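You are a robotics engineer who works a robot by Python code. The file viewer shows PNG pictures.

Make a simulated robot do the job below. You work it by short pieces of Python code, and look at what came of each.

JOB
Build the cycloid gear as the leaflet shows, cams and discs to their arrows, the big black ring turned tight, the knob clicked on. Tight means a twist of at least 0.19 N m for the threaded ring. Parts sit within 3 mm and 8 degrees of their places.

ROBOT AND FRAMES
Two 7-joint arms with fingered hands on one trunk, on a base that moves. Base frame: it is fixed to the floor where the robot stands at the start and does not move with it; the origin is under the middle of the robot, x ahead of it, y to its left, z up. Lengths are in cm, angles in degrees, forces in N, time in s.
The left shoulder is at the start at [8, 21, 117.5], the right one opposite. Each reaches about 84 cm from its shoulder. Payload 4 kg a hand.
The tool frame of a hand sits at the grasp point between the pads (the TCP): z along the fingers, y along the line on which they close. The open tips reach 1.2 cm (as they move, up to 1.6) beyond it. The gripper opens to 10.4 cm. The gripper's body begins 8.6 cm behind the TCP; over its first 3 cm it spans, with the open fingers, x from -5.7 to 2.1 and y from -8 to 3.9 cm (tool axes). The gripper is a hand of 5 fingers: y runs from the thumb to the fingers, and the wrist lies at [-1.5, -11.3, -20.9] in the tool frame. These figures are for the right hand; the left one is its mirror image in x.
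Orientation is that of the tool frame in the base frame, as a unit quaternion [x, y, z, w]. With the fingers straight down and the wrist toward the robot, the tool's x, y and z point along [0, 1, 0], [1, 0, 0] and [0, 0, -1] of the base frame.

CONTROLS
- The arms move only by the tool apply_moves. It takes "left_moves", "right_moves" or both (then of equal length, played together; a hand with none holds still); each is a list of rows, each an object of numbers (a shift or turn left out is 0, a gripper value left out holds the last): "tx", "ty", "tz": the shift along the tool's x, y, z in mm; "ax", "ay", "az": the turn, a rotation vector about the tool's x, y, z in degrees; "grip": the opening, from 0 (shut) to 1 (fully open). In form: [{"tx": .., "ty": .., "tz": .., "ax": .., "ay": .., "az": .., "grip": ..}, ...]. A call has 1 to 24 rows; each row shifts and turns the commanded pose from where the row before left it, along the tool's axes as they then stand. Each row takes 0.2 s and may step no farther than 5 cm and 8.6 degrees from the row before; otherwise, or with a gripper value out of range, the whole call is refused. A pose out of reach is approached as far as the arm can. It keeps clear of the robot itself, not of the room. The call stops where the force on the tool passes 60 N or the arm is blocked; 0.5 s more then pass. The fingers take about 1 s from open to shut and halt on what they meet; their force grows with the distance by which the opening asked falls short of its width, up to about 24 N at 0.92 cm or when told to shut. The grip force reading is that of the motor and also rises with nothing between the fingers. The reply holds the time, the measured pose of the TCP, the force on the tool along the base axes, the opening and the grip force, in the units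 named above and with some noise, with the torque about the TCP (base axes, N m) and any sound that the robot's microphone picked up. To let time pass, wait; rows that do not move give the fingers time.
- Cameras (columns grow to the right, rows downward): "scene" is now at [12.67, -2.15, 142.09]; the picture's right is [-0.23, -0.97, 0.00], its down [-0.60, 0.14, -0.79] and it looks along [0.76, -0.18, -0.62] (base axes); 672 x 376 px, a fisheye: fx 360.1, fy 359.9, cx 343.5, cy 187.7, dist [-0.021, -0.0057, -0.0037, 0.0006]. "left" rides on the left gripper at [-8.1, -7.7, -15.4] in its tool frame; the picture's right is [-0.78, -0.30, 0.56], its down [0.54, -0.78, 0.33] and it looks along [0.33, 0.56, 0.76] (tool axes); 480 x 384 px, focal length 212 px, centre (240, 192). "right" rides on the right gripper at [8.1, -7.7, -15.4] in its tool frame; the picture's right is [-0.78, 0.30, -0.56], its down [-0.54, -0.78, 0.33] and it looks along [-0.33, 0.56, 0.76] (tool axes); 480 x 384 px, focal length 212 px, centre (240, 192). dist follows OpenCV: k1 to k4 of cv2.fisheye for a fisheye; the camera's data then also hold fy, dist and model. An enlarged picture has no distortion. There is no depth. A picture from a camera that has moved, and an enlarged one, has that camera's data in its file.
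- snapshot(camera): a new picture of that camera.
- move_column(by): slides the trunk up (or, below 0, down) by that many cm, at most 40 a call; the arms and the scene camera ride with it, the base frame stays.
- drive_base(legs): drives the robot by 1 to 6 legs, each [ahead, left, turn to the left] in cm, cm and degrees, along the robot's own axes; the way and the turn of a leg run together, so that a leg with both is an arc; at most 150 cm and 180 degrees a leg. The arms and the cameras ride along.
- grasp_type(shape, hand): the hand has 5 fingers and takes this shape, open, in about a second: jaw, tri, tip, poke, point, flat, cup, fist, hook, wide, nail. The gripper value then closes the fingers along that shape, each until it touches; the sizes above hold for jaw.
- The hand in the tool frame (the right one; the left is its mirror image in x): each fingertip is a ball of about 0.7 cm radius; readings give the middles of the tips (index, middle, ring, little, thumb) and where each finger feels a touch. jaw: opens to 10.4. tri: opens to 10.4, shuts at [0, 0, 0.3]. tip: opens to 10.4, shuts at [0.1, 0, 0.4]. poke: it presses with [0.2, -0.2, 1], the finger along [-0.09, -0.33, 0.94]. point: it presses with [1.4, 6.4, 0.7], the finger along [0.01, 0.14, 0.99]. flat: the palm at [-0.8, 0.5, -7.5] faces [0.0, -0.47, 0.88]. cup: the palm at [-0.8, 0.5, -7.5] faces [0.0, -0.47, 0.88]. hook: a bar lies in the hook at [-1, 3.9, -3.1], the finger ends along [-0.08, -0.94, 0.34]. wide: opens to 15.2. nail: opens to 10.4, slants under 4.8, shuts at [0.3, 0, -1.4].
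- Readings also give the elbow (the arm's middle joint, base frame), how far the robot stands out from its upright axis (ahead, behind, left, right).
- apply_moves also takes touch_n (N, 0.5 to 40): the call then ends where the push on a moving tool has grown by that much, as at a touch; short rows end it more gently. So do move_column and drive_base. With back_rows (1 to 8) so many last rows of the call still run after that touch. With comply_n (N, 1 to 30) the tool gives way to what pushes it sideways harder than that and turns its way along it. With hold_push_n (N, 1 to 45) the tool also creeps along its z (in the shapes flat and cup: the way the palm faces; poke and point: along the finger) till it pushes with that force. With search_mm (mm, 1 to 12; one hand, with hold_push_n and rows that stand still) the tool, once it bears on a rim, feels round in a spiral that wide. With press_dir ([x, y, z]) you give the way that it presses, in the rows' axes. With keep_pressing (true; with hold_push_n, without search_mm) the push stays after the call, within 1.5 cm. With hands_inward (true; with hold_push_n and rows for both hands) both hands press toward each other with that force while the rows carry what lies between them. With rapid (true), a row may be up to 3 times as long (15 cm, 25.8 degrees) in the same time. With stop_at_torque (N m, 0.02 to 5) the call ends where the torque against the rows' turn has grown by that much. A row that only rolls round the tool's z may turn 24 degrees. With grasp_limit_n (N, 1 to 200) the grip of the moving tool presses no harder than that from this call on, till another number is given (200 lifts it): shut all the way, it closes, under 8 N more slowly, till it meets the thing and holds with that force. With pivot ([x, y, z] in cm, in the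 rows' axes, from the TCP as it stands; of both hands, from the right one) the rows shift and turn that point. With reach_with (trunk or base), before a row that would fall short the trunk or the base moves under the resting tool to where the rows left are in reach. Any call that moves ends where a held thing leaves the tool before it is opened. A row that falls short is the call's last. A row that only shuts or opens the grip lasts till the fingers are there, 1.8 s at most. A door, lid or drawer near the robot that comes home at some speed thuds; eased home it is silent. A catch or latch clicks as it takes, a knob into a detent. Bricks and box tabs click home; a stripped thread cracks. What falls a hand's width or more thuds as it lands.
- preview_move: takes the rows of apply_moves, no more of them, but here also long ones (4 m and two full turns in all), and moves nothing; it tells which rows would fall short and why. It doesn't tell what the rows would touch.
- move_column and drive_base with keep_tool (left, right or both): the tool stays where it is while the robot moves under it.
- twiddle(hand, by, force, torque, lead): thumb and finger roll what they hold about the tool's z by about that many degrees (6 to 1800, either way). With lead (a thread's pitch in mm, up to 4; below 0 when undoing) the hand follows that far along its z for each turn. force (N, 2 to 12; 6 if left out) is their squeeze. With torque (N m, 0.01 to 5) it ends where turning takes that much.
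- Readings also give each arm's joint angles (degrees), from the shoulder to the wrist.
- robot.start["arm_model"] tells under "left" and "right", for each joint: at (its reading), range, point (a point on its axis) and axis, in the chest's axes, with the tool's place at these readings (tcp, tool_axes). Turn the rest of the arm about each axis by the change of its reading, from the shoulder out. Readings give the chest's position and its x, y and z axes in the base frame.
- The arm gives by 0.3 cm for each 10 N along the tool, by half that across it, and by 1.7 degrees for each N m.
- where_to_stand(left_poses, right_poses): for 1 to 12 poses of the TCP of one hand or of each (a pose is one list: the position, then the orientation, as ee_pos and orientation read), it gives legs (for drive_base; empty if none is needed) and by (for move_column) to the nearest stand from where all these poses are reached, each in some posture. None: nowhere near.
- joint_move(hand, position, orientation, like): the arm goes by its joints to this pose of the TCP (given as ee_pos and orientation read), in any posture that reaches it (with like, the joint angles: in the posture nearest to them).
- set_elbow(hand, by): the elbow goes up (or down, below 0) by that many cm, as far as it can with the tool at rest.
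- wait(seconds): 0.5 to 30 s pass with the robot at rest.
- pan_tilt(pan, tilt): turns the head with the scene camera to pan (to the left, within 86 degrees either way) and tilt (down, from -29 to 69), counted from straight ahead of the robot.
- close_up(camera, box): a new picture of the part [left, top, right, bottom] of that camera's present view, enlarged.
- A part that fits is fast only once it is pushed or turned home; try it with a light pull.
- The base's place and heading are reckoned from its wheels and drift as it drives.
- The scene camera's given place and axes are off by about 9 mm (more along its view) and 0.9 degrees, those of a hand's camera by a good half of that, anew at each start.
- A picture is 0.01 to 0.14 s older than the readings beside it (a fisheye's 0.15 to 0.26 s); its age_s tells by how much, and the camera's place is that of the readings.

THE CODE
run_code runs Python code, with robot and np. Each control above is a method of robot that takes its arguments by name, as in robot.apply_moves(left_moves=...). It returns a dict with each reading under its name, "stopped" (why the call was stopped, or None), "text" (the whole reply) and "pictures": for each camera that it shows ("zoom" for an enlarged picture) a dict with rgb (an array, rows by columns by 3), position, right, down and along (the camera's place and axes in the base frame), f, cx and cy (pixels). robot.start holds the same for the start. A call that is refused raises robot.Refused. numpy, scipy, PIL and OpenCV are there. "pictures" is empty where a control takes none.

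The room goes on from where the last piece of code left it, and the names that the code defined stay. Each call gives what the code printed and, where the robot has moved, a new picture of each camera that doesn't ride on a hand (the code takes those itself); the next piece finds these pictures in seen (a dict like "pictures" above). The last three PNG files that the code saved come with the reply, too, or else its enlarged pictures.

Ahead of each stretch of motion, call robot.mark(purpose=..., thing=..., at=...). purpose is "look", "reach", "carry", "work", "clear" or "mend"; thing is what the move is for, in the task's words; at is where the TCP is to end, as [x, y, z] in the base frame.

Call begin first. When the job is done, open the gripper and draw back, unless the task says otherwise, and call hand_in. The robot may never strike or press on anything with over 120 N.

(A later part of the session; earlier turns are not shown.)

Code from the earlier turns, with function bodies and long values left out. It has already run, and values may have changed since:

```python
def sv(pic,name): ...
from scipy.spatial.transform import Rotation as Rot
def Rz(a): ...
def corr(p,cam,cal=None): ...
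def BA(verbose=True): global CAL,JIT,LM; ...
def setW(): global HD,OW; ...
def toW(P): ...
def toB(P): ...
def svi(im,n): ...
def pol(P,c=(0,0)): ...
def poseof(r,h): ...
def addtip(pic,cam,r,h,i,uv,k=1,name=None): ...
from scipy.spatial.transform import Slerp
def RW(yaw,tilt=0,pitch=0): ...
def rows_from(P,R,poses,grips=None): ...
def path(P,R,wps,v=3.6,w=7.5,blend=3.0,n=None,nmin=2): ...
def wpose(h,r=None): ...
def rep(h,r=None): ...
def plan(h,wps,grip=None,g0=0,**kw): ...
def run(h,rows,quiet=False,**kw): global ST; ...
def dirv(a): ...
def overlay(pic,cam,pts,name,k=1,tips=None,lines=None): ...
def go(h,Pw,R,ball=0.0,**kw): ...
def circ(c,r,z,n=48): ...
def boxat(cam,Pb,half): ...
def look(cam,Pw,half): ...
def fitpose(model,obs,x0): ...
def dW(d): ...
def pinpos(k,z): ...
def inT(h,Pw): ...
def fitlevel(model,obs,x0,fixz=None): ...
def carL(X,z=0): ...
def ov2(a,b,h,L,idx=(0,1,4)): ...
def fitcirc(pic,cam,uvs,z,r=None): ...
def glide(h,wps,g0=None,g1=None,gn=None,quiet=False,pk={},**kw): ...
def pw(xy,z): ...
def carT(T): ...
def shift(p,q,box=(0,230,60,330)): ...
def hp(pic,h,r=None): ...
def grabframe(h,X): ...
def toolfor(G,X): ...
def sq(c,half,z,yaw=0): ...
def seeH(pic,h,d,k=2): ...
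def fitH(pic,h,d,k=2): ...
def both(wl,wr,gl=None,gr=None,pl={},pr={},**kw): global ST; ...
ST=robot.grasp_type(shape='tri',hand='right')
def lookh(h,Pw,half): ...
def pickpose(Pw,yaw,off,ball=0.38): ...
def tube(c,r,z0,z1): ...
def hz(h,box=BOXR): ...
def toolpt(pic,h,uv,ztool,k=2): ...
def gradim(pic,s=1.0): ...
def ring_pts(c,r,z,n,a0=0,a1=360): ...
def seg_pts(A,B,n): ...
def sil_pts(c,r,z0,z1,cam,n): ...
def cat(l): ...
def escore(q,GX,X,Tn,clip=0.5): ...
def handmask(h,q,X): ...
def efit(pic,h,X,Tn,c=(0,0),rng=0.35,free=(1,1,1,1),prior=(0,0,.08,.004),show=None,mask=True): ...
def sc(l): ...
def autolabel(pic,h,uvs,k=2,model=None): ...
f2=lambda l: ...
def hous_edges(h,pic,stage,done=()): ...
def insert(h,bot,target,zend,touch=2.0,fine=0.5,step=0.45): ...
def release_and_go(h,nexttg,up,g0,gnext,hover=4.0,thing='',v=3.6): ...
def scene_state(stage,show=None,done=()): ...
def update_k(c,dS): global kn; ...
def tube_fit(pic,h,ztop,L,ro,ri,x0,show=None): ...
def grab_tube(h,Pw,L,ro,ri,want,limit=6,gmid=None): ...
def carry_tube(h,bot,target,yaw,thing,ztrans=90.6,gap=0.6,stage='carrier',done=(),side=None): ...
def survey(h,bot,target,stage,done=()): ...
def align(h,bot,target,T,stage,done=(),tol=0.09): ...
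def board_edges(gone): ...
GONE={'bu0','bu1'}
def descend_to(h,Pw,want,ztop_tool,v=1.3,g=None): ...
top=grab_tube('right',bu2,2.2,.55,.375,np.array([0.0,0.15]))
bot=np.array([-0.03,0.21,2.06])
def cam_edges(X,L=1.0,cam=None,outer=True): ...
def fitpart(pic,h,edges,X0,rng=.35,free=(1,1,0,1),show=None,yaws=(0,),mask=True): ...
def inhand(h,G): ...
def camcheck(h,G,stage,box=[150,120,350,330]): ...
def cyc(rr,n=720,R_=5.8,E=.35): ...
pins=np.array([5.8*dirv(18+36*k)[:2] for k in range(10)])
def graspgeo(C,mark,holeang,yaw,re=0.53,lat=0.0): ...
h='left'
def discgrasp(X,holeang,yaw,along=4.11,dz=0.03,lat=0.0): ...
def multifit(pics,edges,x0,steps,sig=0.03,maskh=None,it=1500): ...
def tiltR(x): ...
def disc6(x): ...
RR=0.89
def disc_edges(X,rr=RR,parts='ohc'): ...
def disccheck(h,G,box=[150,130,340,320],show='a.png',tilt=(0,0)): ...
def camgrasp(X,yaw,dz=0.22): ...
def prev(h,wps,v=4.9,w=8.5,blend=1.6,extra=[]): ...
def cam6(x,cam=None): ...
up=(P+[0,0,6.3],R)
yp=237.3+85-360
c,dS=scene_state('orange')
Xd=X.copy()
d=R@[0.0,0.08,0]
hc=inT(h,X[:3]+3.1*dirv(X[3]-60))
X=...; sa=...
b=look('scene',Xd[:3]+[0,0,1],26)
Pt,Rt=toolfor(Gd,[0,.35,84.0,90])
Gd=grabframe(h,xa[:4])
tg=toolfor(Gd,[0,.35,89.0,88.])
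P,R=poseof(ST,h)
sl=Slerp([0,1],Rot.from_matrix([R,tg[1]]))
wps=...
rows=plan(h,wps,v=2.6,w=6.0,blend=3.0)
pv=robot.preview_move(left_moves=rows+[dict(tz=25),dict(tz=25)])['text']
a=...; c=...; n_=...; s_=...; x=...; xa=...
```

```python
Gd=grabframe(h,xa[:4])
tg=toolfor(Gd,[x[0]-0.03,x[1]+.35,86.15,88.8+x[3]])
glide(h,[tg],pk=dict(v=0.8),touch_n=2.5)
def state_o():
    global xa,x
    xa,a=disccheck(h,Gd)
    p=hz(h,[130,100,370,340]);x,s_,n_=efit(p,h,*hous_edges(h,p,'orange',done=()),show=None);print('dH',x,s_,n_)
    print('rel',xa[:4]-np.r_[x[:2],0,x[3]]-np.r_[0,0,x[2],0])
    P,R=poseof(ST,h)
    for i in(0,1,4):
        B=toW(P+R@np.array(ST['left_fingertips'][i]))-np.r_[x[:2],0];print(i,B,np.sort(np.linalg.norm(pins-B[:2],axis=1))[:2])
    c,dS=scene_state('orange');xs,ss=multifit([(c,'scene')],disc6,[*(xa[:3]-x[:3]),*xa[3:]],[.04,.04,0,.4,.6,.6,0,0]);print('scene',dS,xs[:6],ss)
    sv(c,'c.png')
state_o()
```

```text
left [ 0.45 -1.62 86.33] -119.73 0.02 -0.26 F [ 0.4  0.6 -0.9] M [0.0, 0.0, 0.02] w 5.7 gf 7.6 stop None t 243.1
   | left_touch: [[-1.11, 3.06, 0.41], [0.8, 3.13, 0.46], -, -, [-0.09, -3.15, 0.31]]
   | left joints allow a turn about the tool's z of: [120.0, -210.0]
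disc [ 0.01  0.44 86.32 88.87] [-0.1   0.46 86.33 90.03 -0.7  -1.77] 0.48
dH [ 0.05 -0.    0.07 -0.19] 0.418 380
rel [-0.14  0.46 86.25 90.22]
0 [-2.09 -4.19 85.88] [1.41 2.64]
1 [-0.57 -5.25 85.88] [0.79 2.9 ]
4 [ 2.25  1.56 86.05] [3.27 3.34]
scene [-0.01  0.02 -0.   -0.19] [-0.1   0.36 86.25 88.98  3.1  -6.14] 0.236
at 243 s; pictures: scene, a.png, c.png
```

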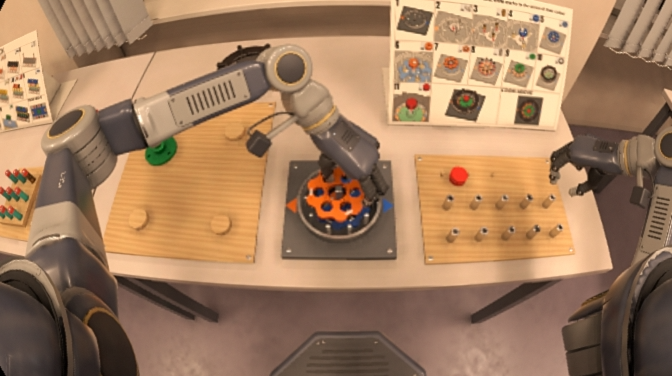

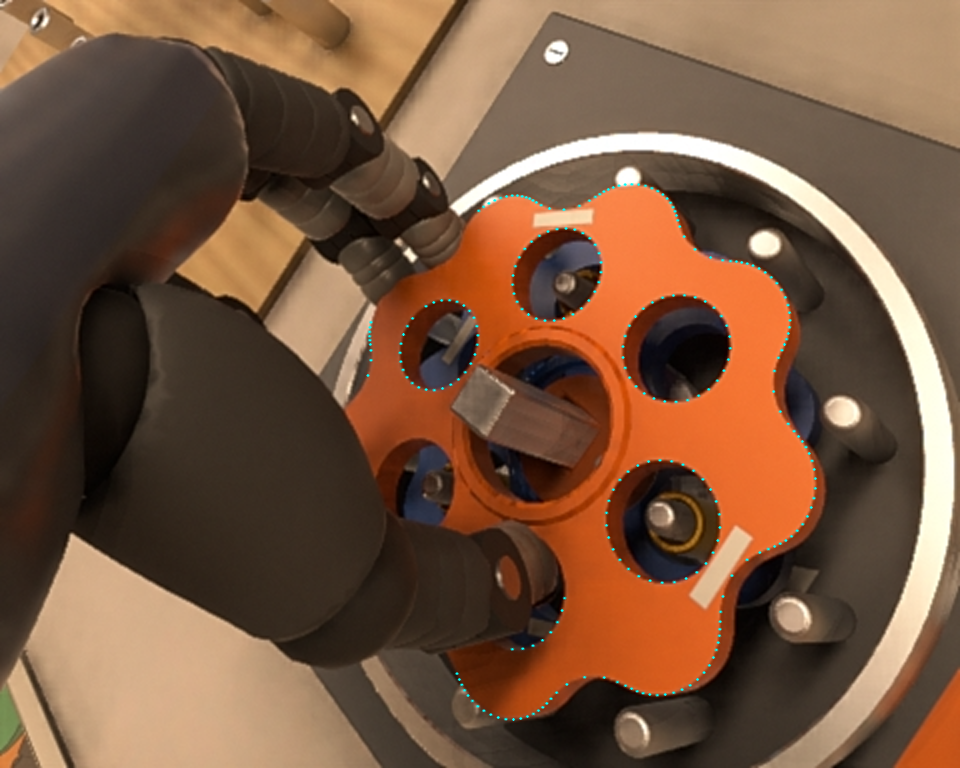

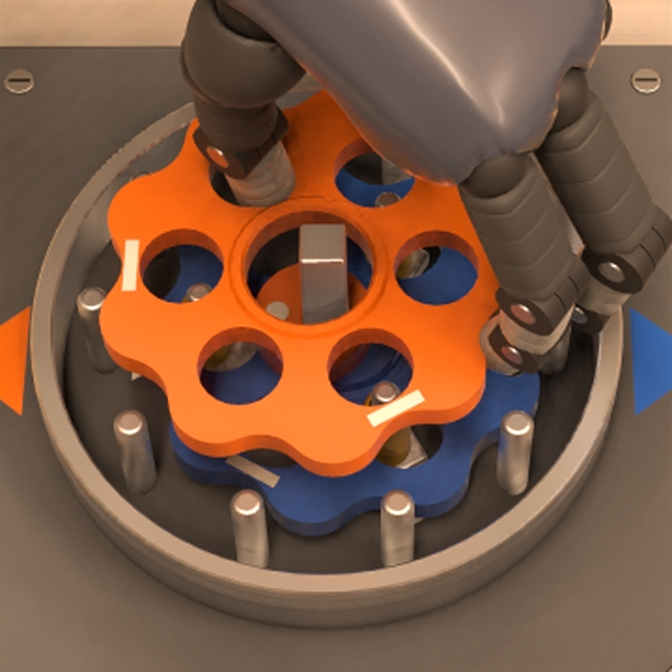

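```python
Gd=grabframe(h,xa[:4]);P,R=poseof(ST,h)
ps=[toolfor(Gd,[x[0]-0.02,x[1]+.36,z,88.3+x[3]]) for z in(86.1,85.9,85.7,85.5,85.3,85.1,84.9)]
run(h,rows_from(P,R,ps),touch_n=4)
state_o()
```

```text
left [ 0.54 -1.65 85.58] -121.63 -0.09 -0.21 F [0.  0.6 1.4] M [-0.05, 0.0, -0.08] w 5.87 gf 7.6 stop stopped in row 5 (left hand): the force on the tool changed by as much as was asked; the commanded pose now lies on the row's line, as far along as the tool got t 244.7
   | left_touch: [[-0.93, 3.12, 0.36], [0.87, 3.18, 0.44], -, -, [-0.06, -3.18, 0.3]]
   | left joints allow a turn about the tool's z of: [120.0, -210.0]
   | stopped in row 5 (left hand): the force on the tool changed by as much as was asked; the commanded pose now lies on the row's line, as far along as the tool got
disc [ 0.06  0.45 85.58 88.13] [ 0.16  0.5  85.52 86.91 -2.24 -2.5 ] 0.479
dH [ 0.14  0.11 -0.   -0.1 ] 0.447 372
rel [ 0.02  0.4  85.52 87.01]
0 [-2.18 -4.24 85.14] [1.31 2.68]
1 [-0.68 -5.36 85.29] [0.81 2.81]
4 [ 2.45  1.47 85.34] [3.08 3.36]
scene [0.   0.   0.   0.14] [ 0.04  0.39 85.52 87.1  -2.23 -2.04] 0.341
at 245 s; pictures: scene, a.png, c.png
```

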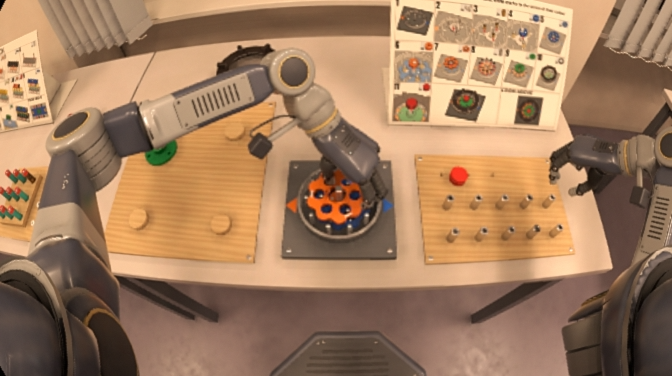

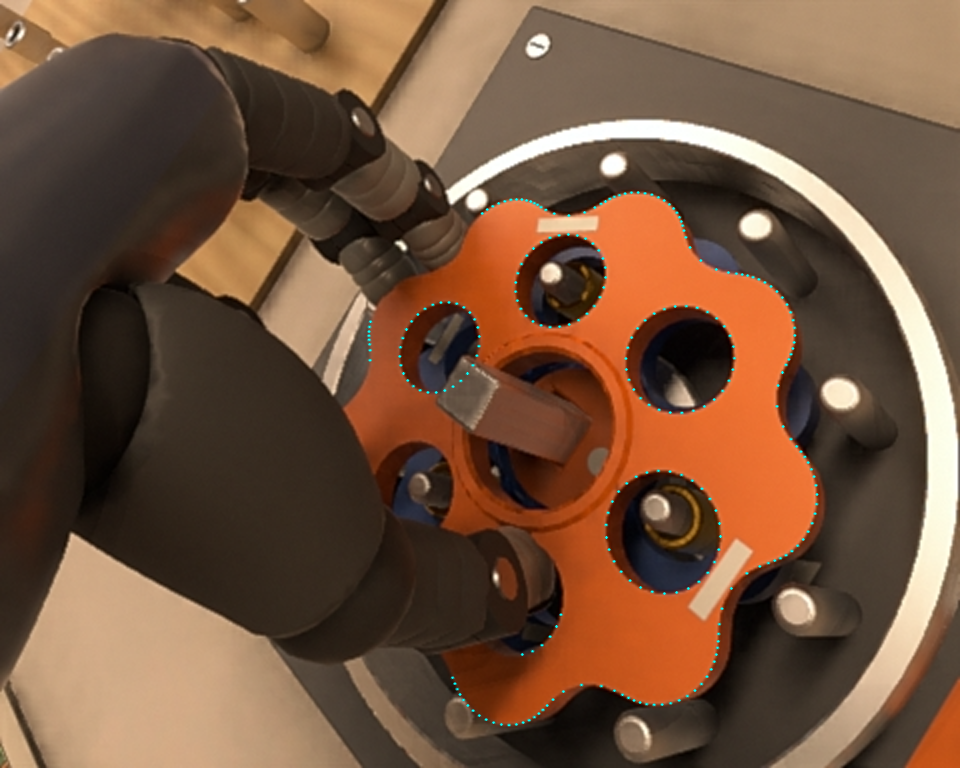

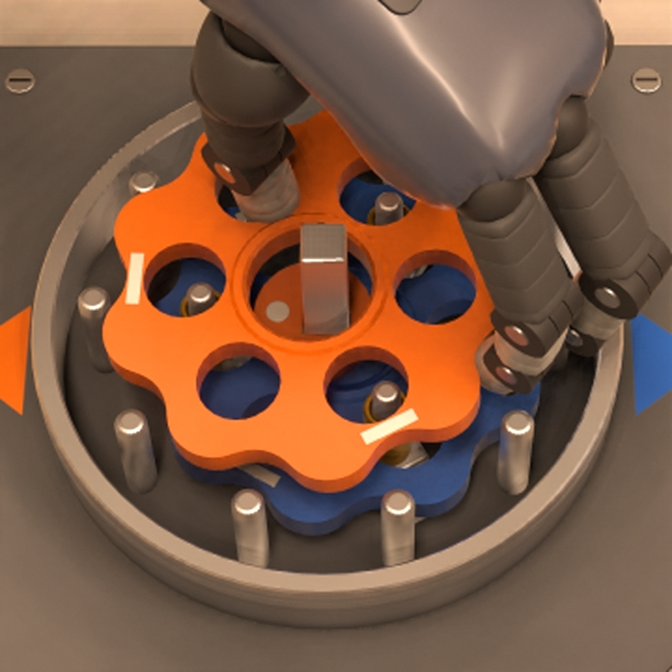

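```python
Gd=grabframe(h,xa[:4]);P,R=poseof(ST,h)
ps=[toolfor(Gd,[x[0]-0.01,x[1]+.36,xa[2]+0.1,88.0+x[3]]),toolfor(Gd,[x[0]-0.02,x[1]+.35,xa[2]+0.1,89.2+x[3]])]
run(h,rows_from(P,R,ps))
state_o()
```

```text
left [ 0.44 -1.77 85.69] -119.63 0.08 -0.41 F [-2.9  3.4 -0.1] M [-0.01, 0.02, -0.11] w 5.76 gf 7.6 stop None t 245.3
   | left_touch: [[-1.12, 3.03, 0.49], [1.01, 3.39, 0.62], -, -, [0.01, -3.14, 0.31]]
   | left joints allow a turn about the tool's z of: [120.0, -210.0]
disc [-0.01  0.37 85.63 88.91] [-0.06  0.34 85.64 88.77 -1.88 -2.64] 0.479
dH [ 0.06 -0.03  0.04 -0.04] 0.439 376
rel [-0.12  0.38 85.6  88.81]
0 [-2.11 -4.31 85.23] [1.36 2.58]
1 [-0.73 -5.25 85.24] [0.91 2.74]
4 [ 2.29  1.54 85.46] [3.24 3.34]
scene [-0.01  0.01 -0.    0.17] [-0.05  0.37 85.6  87.87 -2.   -2.4 ] 0.344
at 245 s; pictures: scene, a.png, c.png
```

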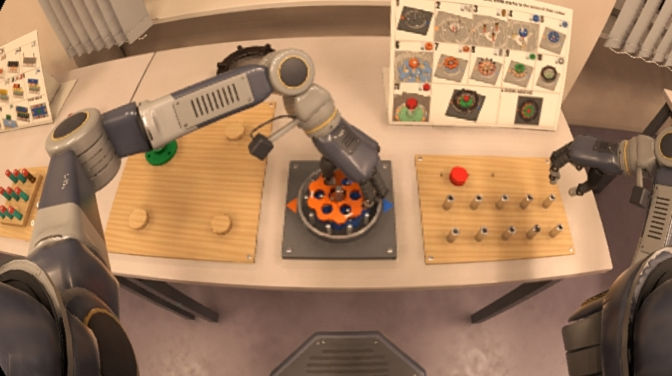

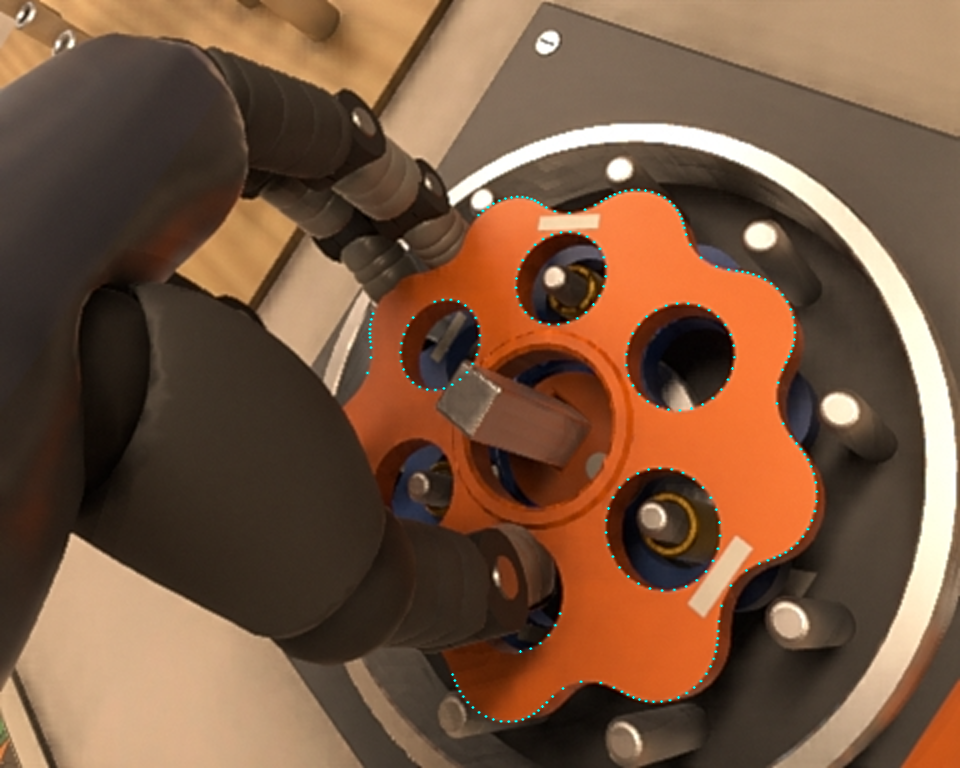

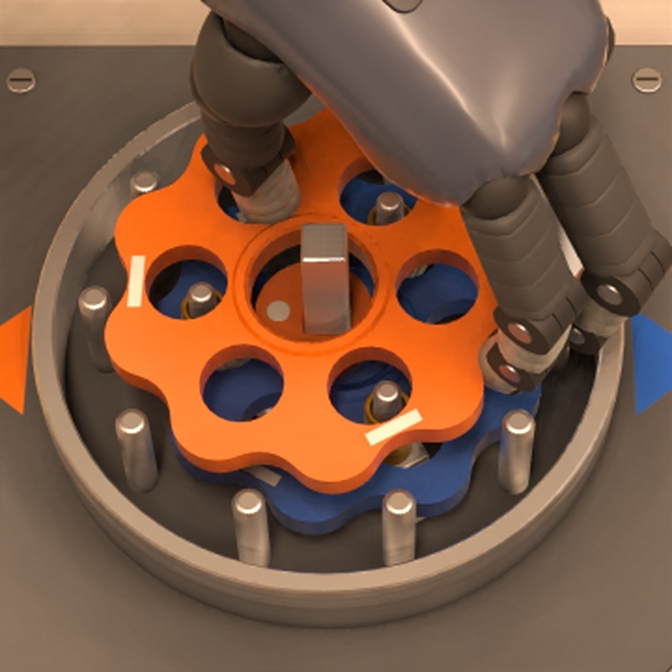

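```python
P,R=poseof(ST,h)
robot.mark(purpose='clear',thing='orange disc',at=list(P+[0,0,5]))
run(h,[dict(grip=0.60),dict(grip=0.635),dict()])
a=hz(h,[150,130,340,320])
best=max((multifit([(a,h)],disc6,[x[0],x[1]+.35,z,89,0,0,.89,1.025],[.04,.04,.1,.5,1.5,1.5,0,0],sig=.05) for z in(84.0,84.4,84.9)),key=lambda r:r[1]);print(best)
efit(a,h,*disc6(best[0]),rng=0,free=(0,0,0,0),show='a.png')
c,dS=scene_state('orange');sv(c,'c.png')
```

```text
left [ 0.66 -1.87 85.7 ] -119.37 0.23 -0.34 F [-0.7 -0.6 -0.3] M [-0.09, -0.01, -0.02] w 6.76 gf 0.0 stop None t 247.2
   | left_mean force: [-0.71, 1.52, 0.21]
   | left_touch: [-, [1.18, 3.96, 0.98], -, -, -]
   | right_mean force: [-0.03, 0.1, 0.0]
   | left joints allow a turn about the tool's z of: [120.0, -210.0]
(array([ 0.21,  0.29, 84.01, 87.82, -2.35,  0.49,  0.89,  1.02]), np.float64(0.466))
at 247 s; pictures: scene, a.png, c.png
```

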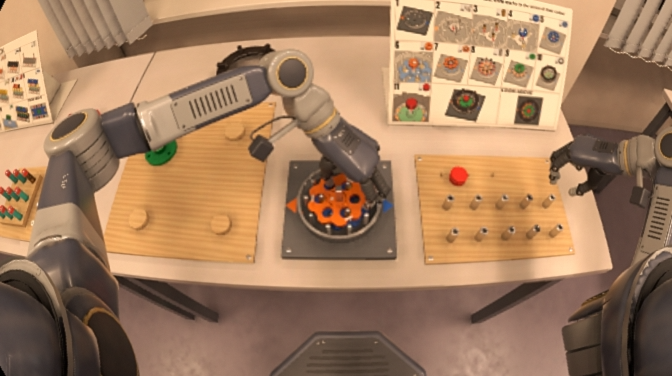

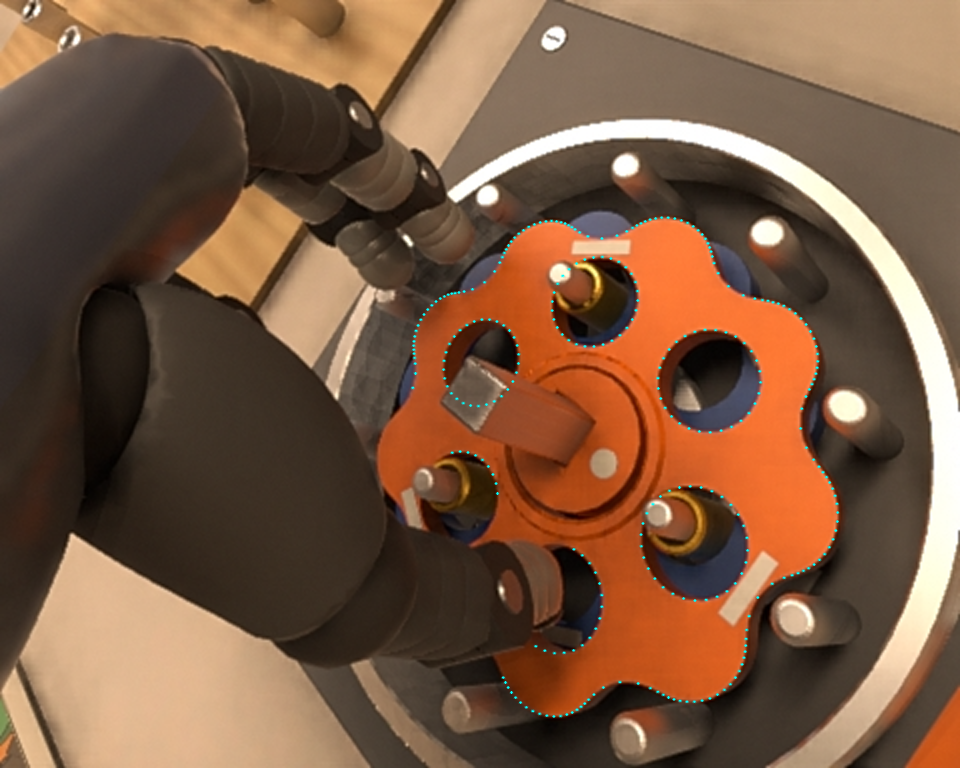

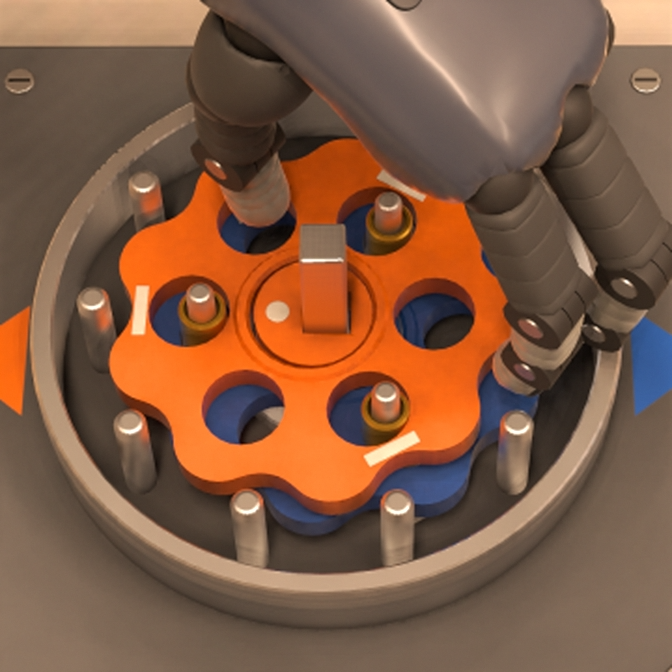

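```python
z1=robot.close_up(camera='scene',box=[465,55,560,100])['pictures']['zoom'];sv(z1,'a.png')
z2=robot.close_up(camera='scene',box=[385,75,560,130])['pictures']['zoom'];sv(z2,'b.png')
c=look('scene',[13.6,40.4,81.8],20);sv(c,'c.png')
```

```text
at 247 s; pictures: a.png, b.png, c.png
```

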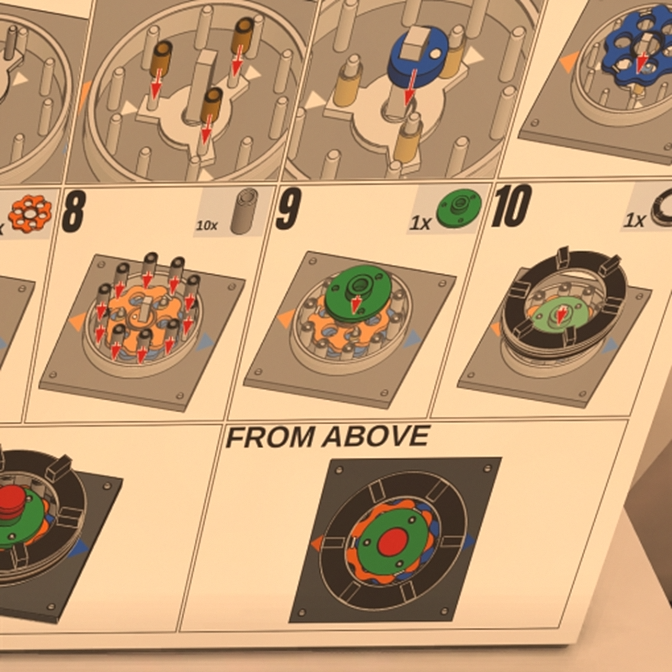

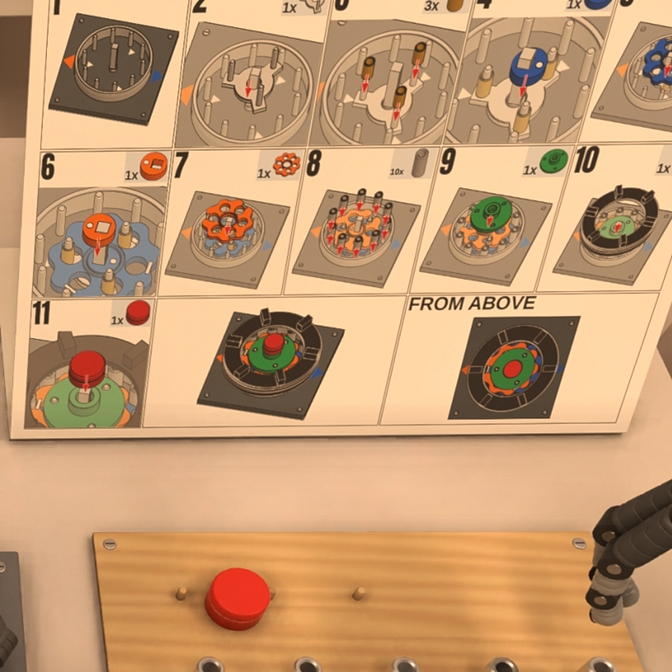

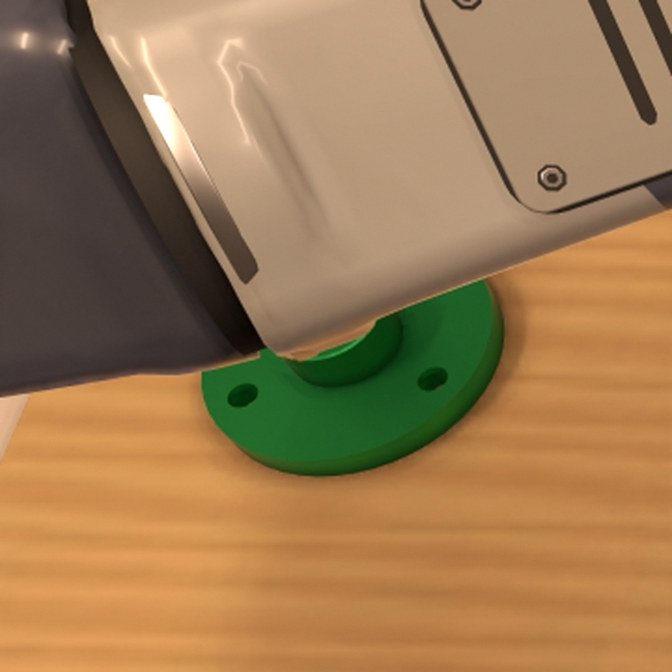

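```python
print('want' in globals() and want, 'bot' in globals() and bot, 'top' in globals() and top, ST['right_fingertips'],ST['right_shape'])
hr='right'
p=hz(hr,[130,120,330,330]);xr,s_,n_=efit(p,hr,*board_edges(GONE),c=toW(LM['sf4'])[:2],free=(1,1,0,0),show='a.png');print(xr,s_,n_)
for n in LM:
    if n[0]=='s' and n[1] in 'fn': print(n,toW(LM[n]))
Xg=np.array([13.6,40.4,82.85,126.])
tl=(toB([13.6,40.4,86.5]),RW(-64));P,R=poseof(ST,'left')
wl=[(P+[0,0,5.8],R),(tl[0]+[0,0,4.5],tl[1]),tl]
print(robot.preview_move(left_moves=plan('left',wl,v=3.6,w=8,blend=1.6))['text'])
```

```text
False [-0.03  0.21  2.06] [-0.1   0.25 -0.06] [[0.87, 2.08, 0.36], [-0.81, 2.06, 0.36], [-2.4, -0.67, -5.66], [-3.63, -0.77, -6.12], [0.01, -2.12, 0.29]] tri
[ 0.08 -0.1   0.   -0.  ] 0.42 288
sf0 [ -0.01 -19.98  84.27]
sf1 [  0.01 -25.46  84.27]
sf2 [ -0.03 -30.96  84.27]
sf3 [ -0.05 -36.45  84.27]
sf4 [ -0.05 -41.91  84.27]
sn0 [ -6.48 -19.96  84.27]
sn1 [ -6.49 -25.46  84.27]
sn2 [ -6.52 -30.92  84.27]
sn3 [ -6.51 -36.41  84.27]
sn4 [ -6.52 -41.92  84.27]
every row is in reach
left fingertips at the last pose, as now bent (base frame): [[106.2, 27.0, 85.9], [107.9, 27.0, 86.0], [108.8, 31.8, 92.9], [109.9, 32.2, 93.3], [105.6, 35.0, 86.1]]
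at 247 s; pictures: scene, a.png
```

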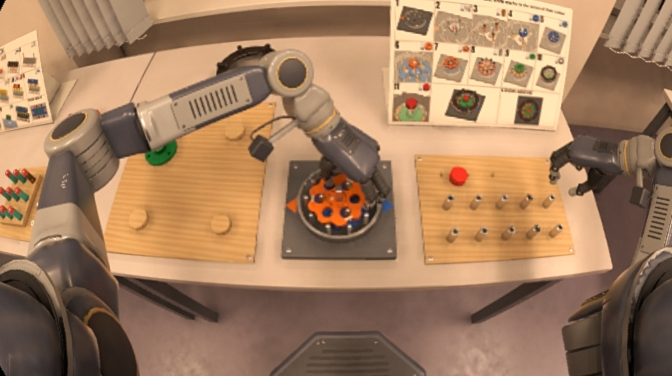

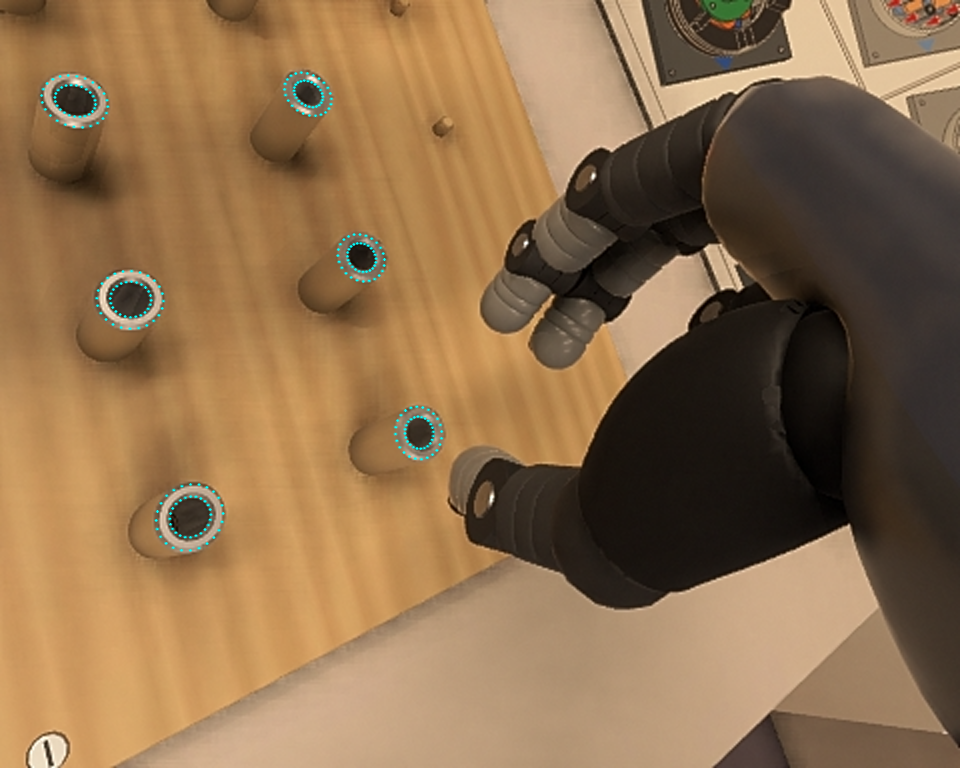

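```python
WANT=np.array([0.0,0.10]);ZT=-0.12;YS=45
Pw=toW(LM['sf4'])+xr[:3];Rs=RW(YS)
tr=(toB(Pw)-Rs@np.r_[WANT,ZT],Rs)
robot.mark(purpose='reach',thing='steel sleeve',at=list(tr[0]))
both(wl,[tr],gl=(0.635,0.36,(5,-3)),pl=dict(v=3.6,w=8,blend=1.6),pr=dict(v=1.0))
def sleeve_edges_tool(x,cam,L=3.5):
    """x=[top x,y,z, bottom x,y] in the tool frame"""
    top=np.array(x[:3]);b=np.array([x[3],x[4],x[2]+L]);ax=(b-top)/np.linalg.norm(b-top)
    Rr=Rot.align_vectors([ax],[[0,0,1]])[0].as_matrix();c=(cam-top)@Rr;a0=np.degrees(np.arctan2(c[1],c[0]))
    l=[ring_pts((0,0),.46,.08,36),ring_pts((0,0),.75,.1,24),sil_pts(np.zeros(2),.75,1.2,L-.15,c,14),ring_pts((0,0),.75,L-.1,28,a0-80,a0+85)]
    X_,T_=cat(l);return X_@Rr.T+top,T_@Rr.T
def sleeve_fit(h,x0,show=None,steps=(.04,.04,0,.05,.05),pic=None):
    P,R=poseof(ST,h);p=pic or hz(h,[190,200,270,264]);cam=(corr(p,h)['position']-P)@R
    def E(x):
        X_,T_=sleeve_edges_tool(x,cam);return toW(P+X_@R.T),T_@R.T@Rz(HD)
    t,_=tube_fit(p,h,x0[2]+.05,3.5,.75,.46,np.array(x0[:2]))
    x1=np.r_[t[:2],x0[2],np.array(x0[3:5])+t[:2]-x0[:2]]
    x1,_=multifit([(p,h)],E,x1,steps,sig=.05,maskh=False,it=300);x1,s=multifit([(p,h)],E,x1,np.array(steps)*.5,sig=.02,maskh=False,it=300)
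    if show: efit(p,h,*E(x1),rng=0,free=(0,0,0,0),show=show,mask=False)
    return x1,s
t0=inT(hr,Pw);xs,ss=sleeve_fit(hr,np.r_[t0,t0[:2]],show='a.png');print(t0,xs,ss)
c,dS=scene_state('orange');sv(c,'c.png')
xo_,so=multifit([(c,'scene')],disc6,[0,.35,84.0,88,-1,0,.89,1.025],[.04,.04,0,.4,.6,.6,0,0]);print(dS,xo_,so)
prof=cyc(RR,3600)[0]@Rz(xo_[3]-dS[3])[:2,:2].T+xo_[:2]-dS[:2]
print([(18+36*k,round(np.linalg.norm(prof-pins[k],axis=1).min(),2)) for k in range(10)])
```

```text
left [13.67 40.5  86.4 ] -64.29 0.03 -0.34 F [-0.7 -0.4  0.2] M [-0.03, 0.0, 0.03] w 3.73 gf 0.2 stop None t 251.8
   | left joints allow a turn about the tool's z of: [30.0, -60.0]
   | right joints allow a turn about the tool's z of: [140.0, -140.0]
right [ -0.06 -42.02  84.11] 44.94 0.06 0.1 F [0.  0.  0.1] M [0.0, 0.0, 0.0] w 2.7 gf 0.0 stop None t 251.8
   | left joints allow a turn about the tool's z of: [30.0, -60.0]
   | right joints allow a turn about the tool's z of: [140.0, -140.0]
[-0.06  0.07 -0.16] [-0.16  0.18 -0.16 -0.21  0.12] 0.208
[ 0.02 -0.01  0.   -0.12] [ 0.06  0.36 84.   87.98 -2.46  0.36  0.89  1.02] 0.474
[(18, np.float64(0.75)), (54, np.float64(0.73)), (90, np.float64(0.78)), (126, np.float64(0.96)), (162, np.float64(1.05)), (198, np.float64(1.02)), (234, np.float64(0.97)), (270, np.float64(0.92)), (306, np.float64(0.85)), (342, np.float64(0.8))]
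at 252 s; pictures: scene, a.png, c.png
```

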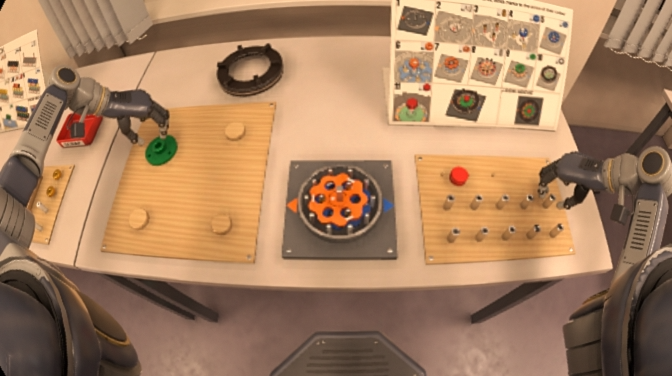

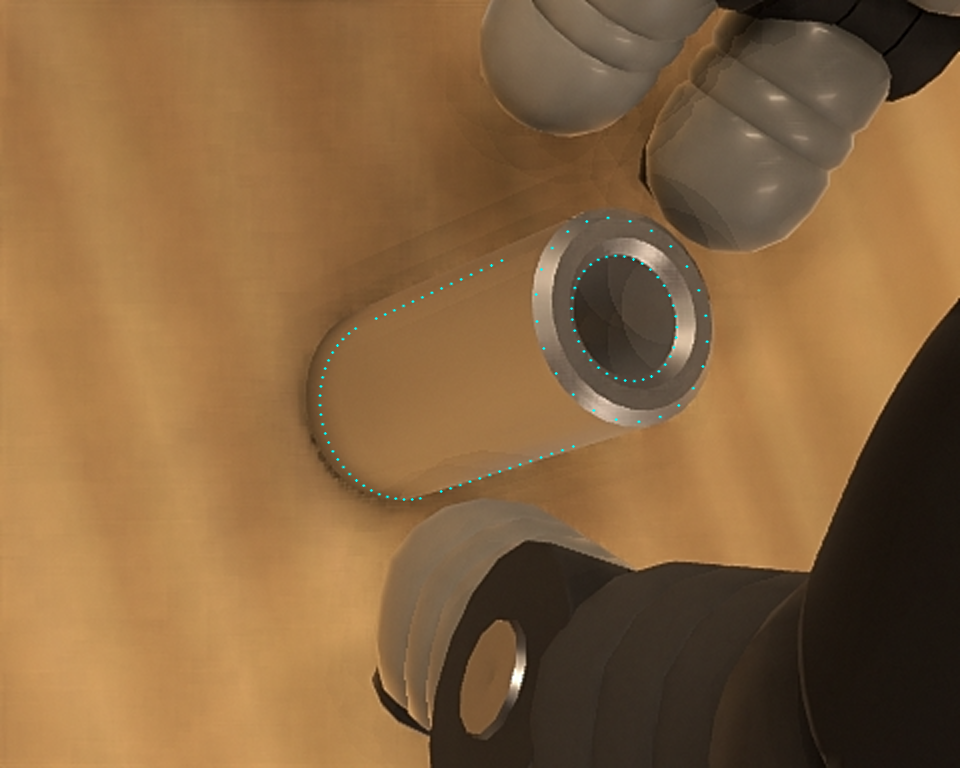

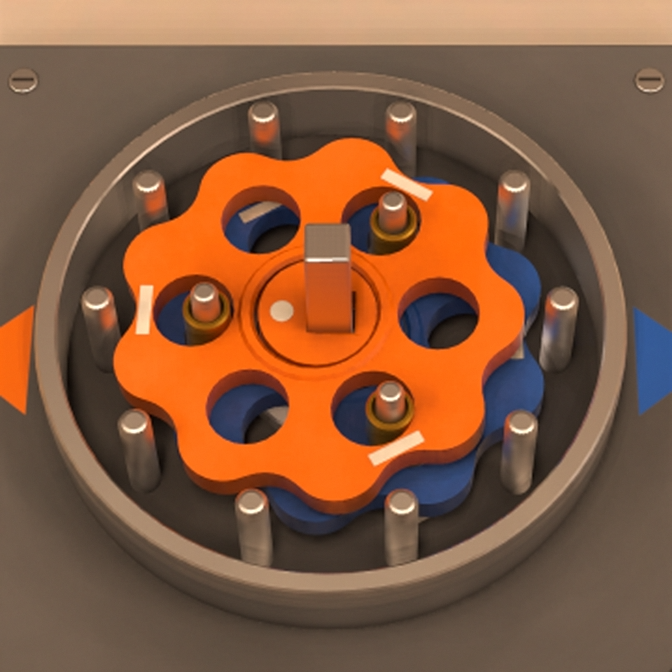

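```python
P,R=poseof(ST,hr);p=hz(hr,[205,208,260,252]);cam=(corr(p,hr)['position']-P)@R
def E(x):
    X_,T_=cat([ring_pts(x[:2],x[3],x[2]+x[7],36),ring_pts(x[:2],x[4],x[2],36),ring_pts(x[:2],x[5],x[2],36),ring_pts(x[:2],x[6],x[2]+x[8],36)]);return toW(P+X_@R.T),T_@R.T@Rz(HD)
x1,s1=multifit([(p,hr)],E,[-.16,.18,-.16,.45,.56,.69,.8,.1,.1],[.02,.02,0,.015,.015,.015,.015,.02,.02],sig=.012,maskh=False);print(x1,s1)
efit(p,hr,*E(x1),rng=0,free=(0,0,0,0),show='a.png',mask=False)
```

```text
[-0.18  0.22 -0.16  0.45  0.55  0.7   0.8   0.11  0.12] 0.294
at 252 s; pictures: a.png
```

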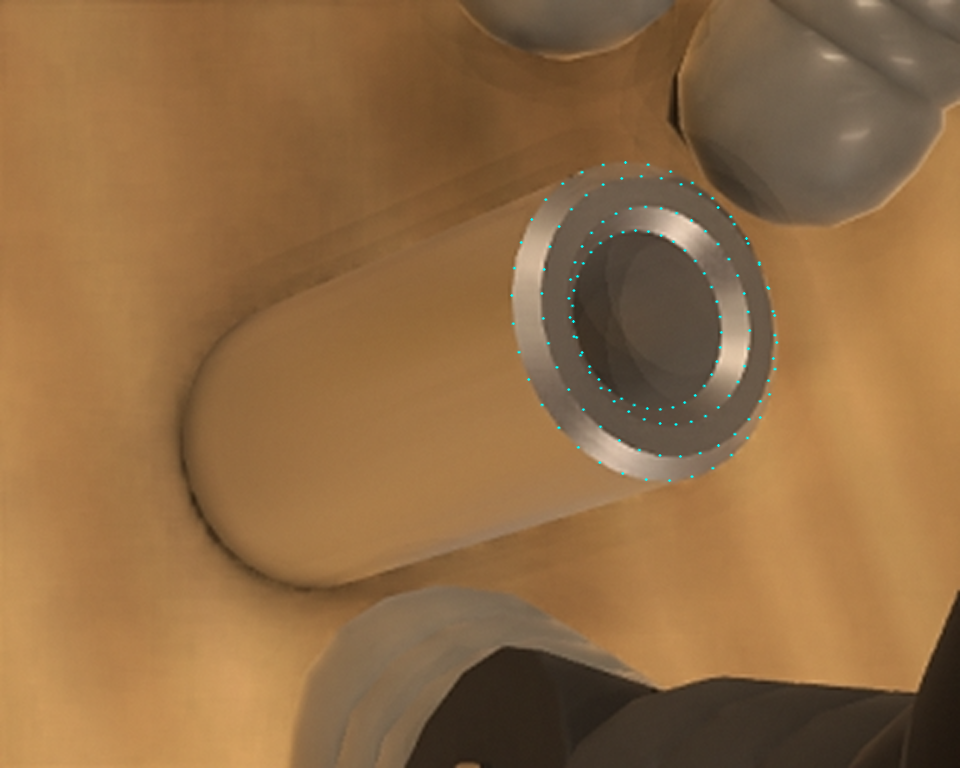

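```python
SL=3.55
def sleeve_edges_tool(x,cam,parts='tb'):
    L=SL;top=np.array(x[:3]);b=np.array([x[3],x[4],x[2]+L]);ax=(b-top)/np.linalg.norm(b-top)
    k=np.cross([0,0,1],ax);Rr=Rot.from_rotvec(k).as_matrix();c=(cam-top)@Rr;a0=np.degrees(np.arctan2(c[1],c[0]));l=[]
    if 't' in parts: l+=[ring_pts((0,0),.45,.105,30),ring_pts((0,0),.55,0,24),ring_pts((0,0),.7,0,24),ring_pts((0,0),.8,.11,24)]
    if 'b' in parts: l+=[sil_pts(np.zeros(2),.8,1.0,L-.15,c,16),ring_pts((0,0),.8,L-.1,36,a0-82,a0+87)]
    X_,T_=cat(l);return X_@Rr.T+top,T_@Rr.T
def sleeve_fit(h,x0,show=None,bottom=True,fz=0,rng=.3):
    P,R=poseof(ST,h);p=hz(h,[195,200,270,260]);q=corr(p,h);cam=(q['position']-P)@R
    def E(x,parts='tb'):
        X_,T_=sleeve_edges_tool(x,cam,parts);return toW(P+X_@R.T),T_@R.T@Rz(HD)
    x0=np.array(x0,float);G=gradim(p,1.6);g=np.arange(-rng,rng+.01,.04)
    _,u,v=max((escore(q,G,*E(x0+[u,v,0,u,v],'t')).mean(),u,v) for u in g for v in g);x1=x0+[u,v,0,u,v]
    y,s1=multifit([(p,h)],lambda y:E(x1+[y[0],y[1],y[2],y[0],y[1]],'t'),[0,0,0],[.02,.02,fz],sig=.014,maskh=False,it=200);x1=x1+[y[0],y[1],y[2],y[0],y[1]];s2=0
    if bottom:
        G=gradim(p,2.0);g=np.arange(-.36,.37,.04)
        _,u,v=max((escore(q,G,*E(x1+[0,0,0,u,v],'b')).mean()-.08*(u*u+v*v),u,v) for u in g for v in g)
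        x1,s2=multifit([(p,h)],lambda x:E(x,'b'),x1+[0,0,0,u,v],[0,0,0,.02,.02],sig=.018,maskh=False,it=200)
    if show: efit(p,h,*E(x1),rng=0,free=(0,0,0,0),show=show,mask=False)
    return x1,s1,s2
xs,s1,s2=sleeve_fit(hr,[-.18,.22,-.16,-.18,.22]);print(xs,s1,s2)
d=xs[:2]-WANT
run(hr,[dict(tx=round(d[0]*10,2),ty=round(d[1]*10,2),grip=0.2),dict(grip=0.0)],grasp_limit_n=6.5);print(ST['right_fingertips'])
zt=inT(hr,Pw)[2]
xs,s1,s2=sleeve_fit(hr,[*WANT,zt,*WANT],show='a.png');print(xs,s1,s2)
b=look('scene',Pw-[0,0,.5],14);sv(b,'b.png')
```

```text
[-0.18  0.21 -0.16 -0.09  0.1 ] 0.318 0.21
right [  0.22 -42.19  84.19] 44.94 0.06 0.1 F [-0.4 -0.2 -0.1] M [-0.01, 0.01, 0.0] w 0.89 gf 4.6 stop None t 253.5
   | right_touch: [[0.58, 0.83, 0.38], [-0.41, 0.62, 0.35], -, -, [0.08, -0.68, 0.27]]
   | right joints allow a turn about the tool's z of: [140.0, -140.0]
[[0.9, 1.22, 0.34], [-0.87, 0.98, 0.41], [-2.49, -0.73, -5.99], [-3.58, -0.85, -6.57], [-0.01, -1.31, 0.33]]
[ 0.06  0.17 -0.08  0.08  0.  ] 0.291 0.205
at 253 s; pictures: scene, a.png, b.png
```

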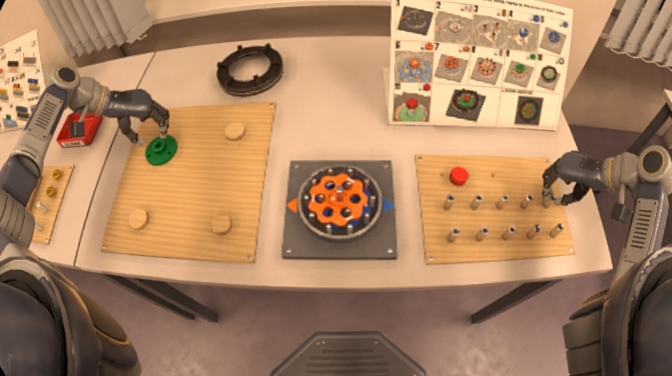

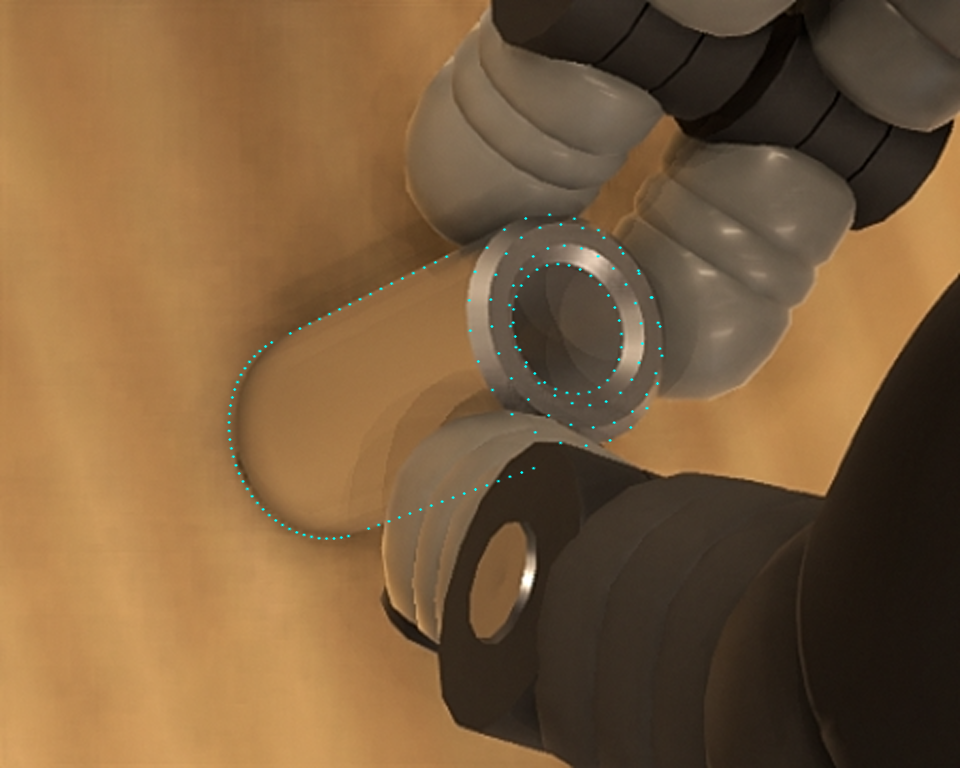

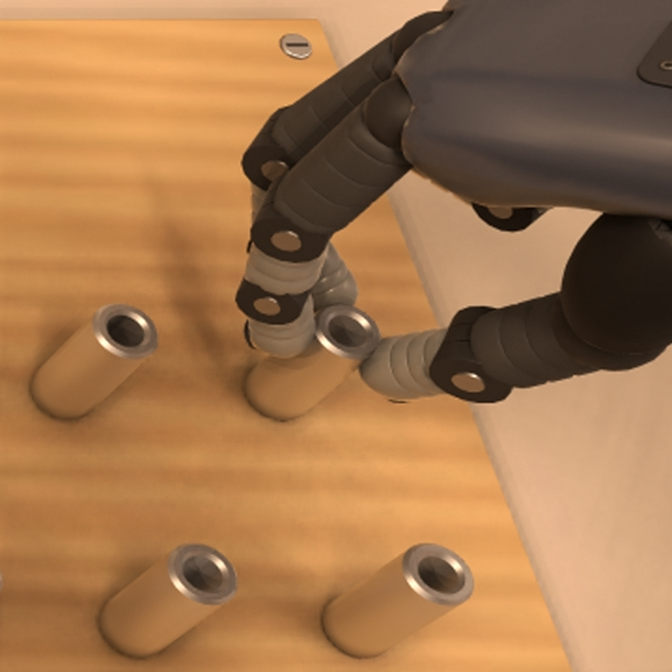

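```python
SL=3.6
def pinW(ang): return np.r_[5.8*dirv(ang)[:2],84.8]
robot.mark(purpose='carry',thing='steel sleeve',at=list(toB(pinW(342))+[0,0,0.7]))
P,R=poseof(ST,hr)
glide(hr,[(P+[0,0,2.5],R)],pk=dict(v=1.0))
print(ST['right_fingertips'])
xs,s1,s2=sleeve_fit(hr,[xs[0],xs[1],-0.1,xs[0],xs[1]],show='a.png');print(xs,s1,s2)
print(sleeve_fit(hr,xs,fz=0.08,bottom=False))
b=look('scene',Pw+[0,0,.5],14);P,R=poseof(ST,hr)
overlay(b,'scene',None,'b.png',1,None,[circ(toW(P+R@xs[:3]),.7,toW(P+R@xs[:3])[2]),circ(toW(P+R@np.r_[xs[3:5],xs[2]+SL-.1]),.8,P[2]-xs[2]-SL+.1)])
```

```text
right [  0.17 -42.16  86.63] 44.94 -0.1 0.06 F [ 0.6 -0.4  0.5] M [0.0, -0.01, -0.04] w 0.82 gf 4.5 stop None t 254.8
   | right_touch: [[0.55, 0.66, 0.37], [-0.37, 0.59, 0.37], -, -, [0.06, -0.63, 0.31]]
   | right joints allow a turn about the tool's z of: [130.0, -140.0]
[[0.9, 1.22, 0.34], [-0.86, 0.87, 0.43], [-2.54, -0.59, -6.27], [-3.64, -0.61, -6.93], [-0.01, -1.31, 0.33]]
[ 0.1   0.09 -0.1  -0.04  0.05] 0.285 0.157
(array([ 0.12,  0.08, -0.12, -0.02,  0.04]), np.float64(0.298), 0)
at 255 s; pictures: scene, a.png, b.png
```

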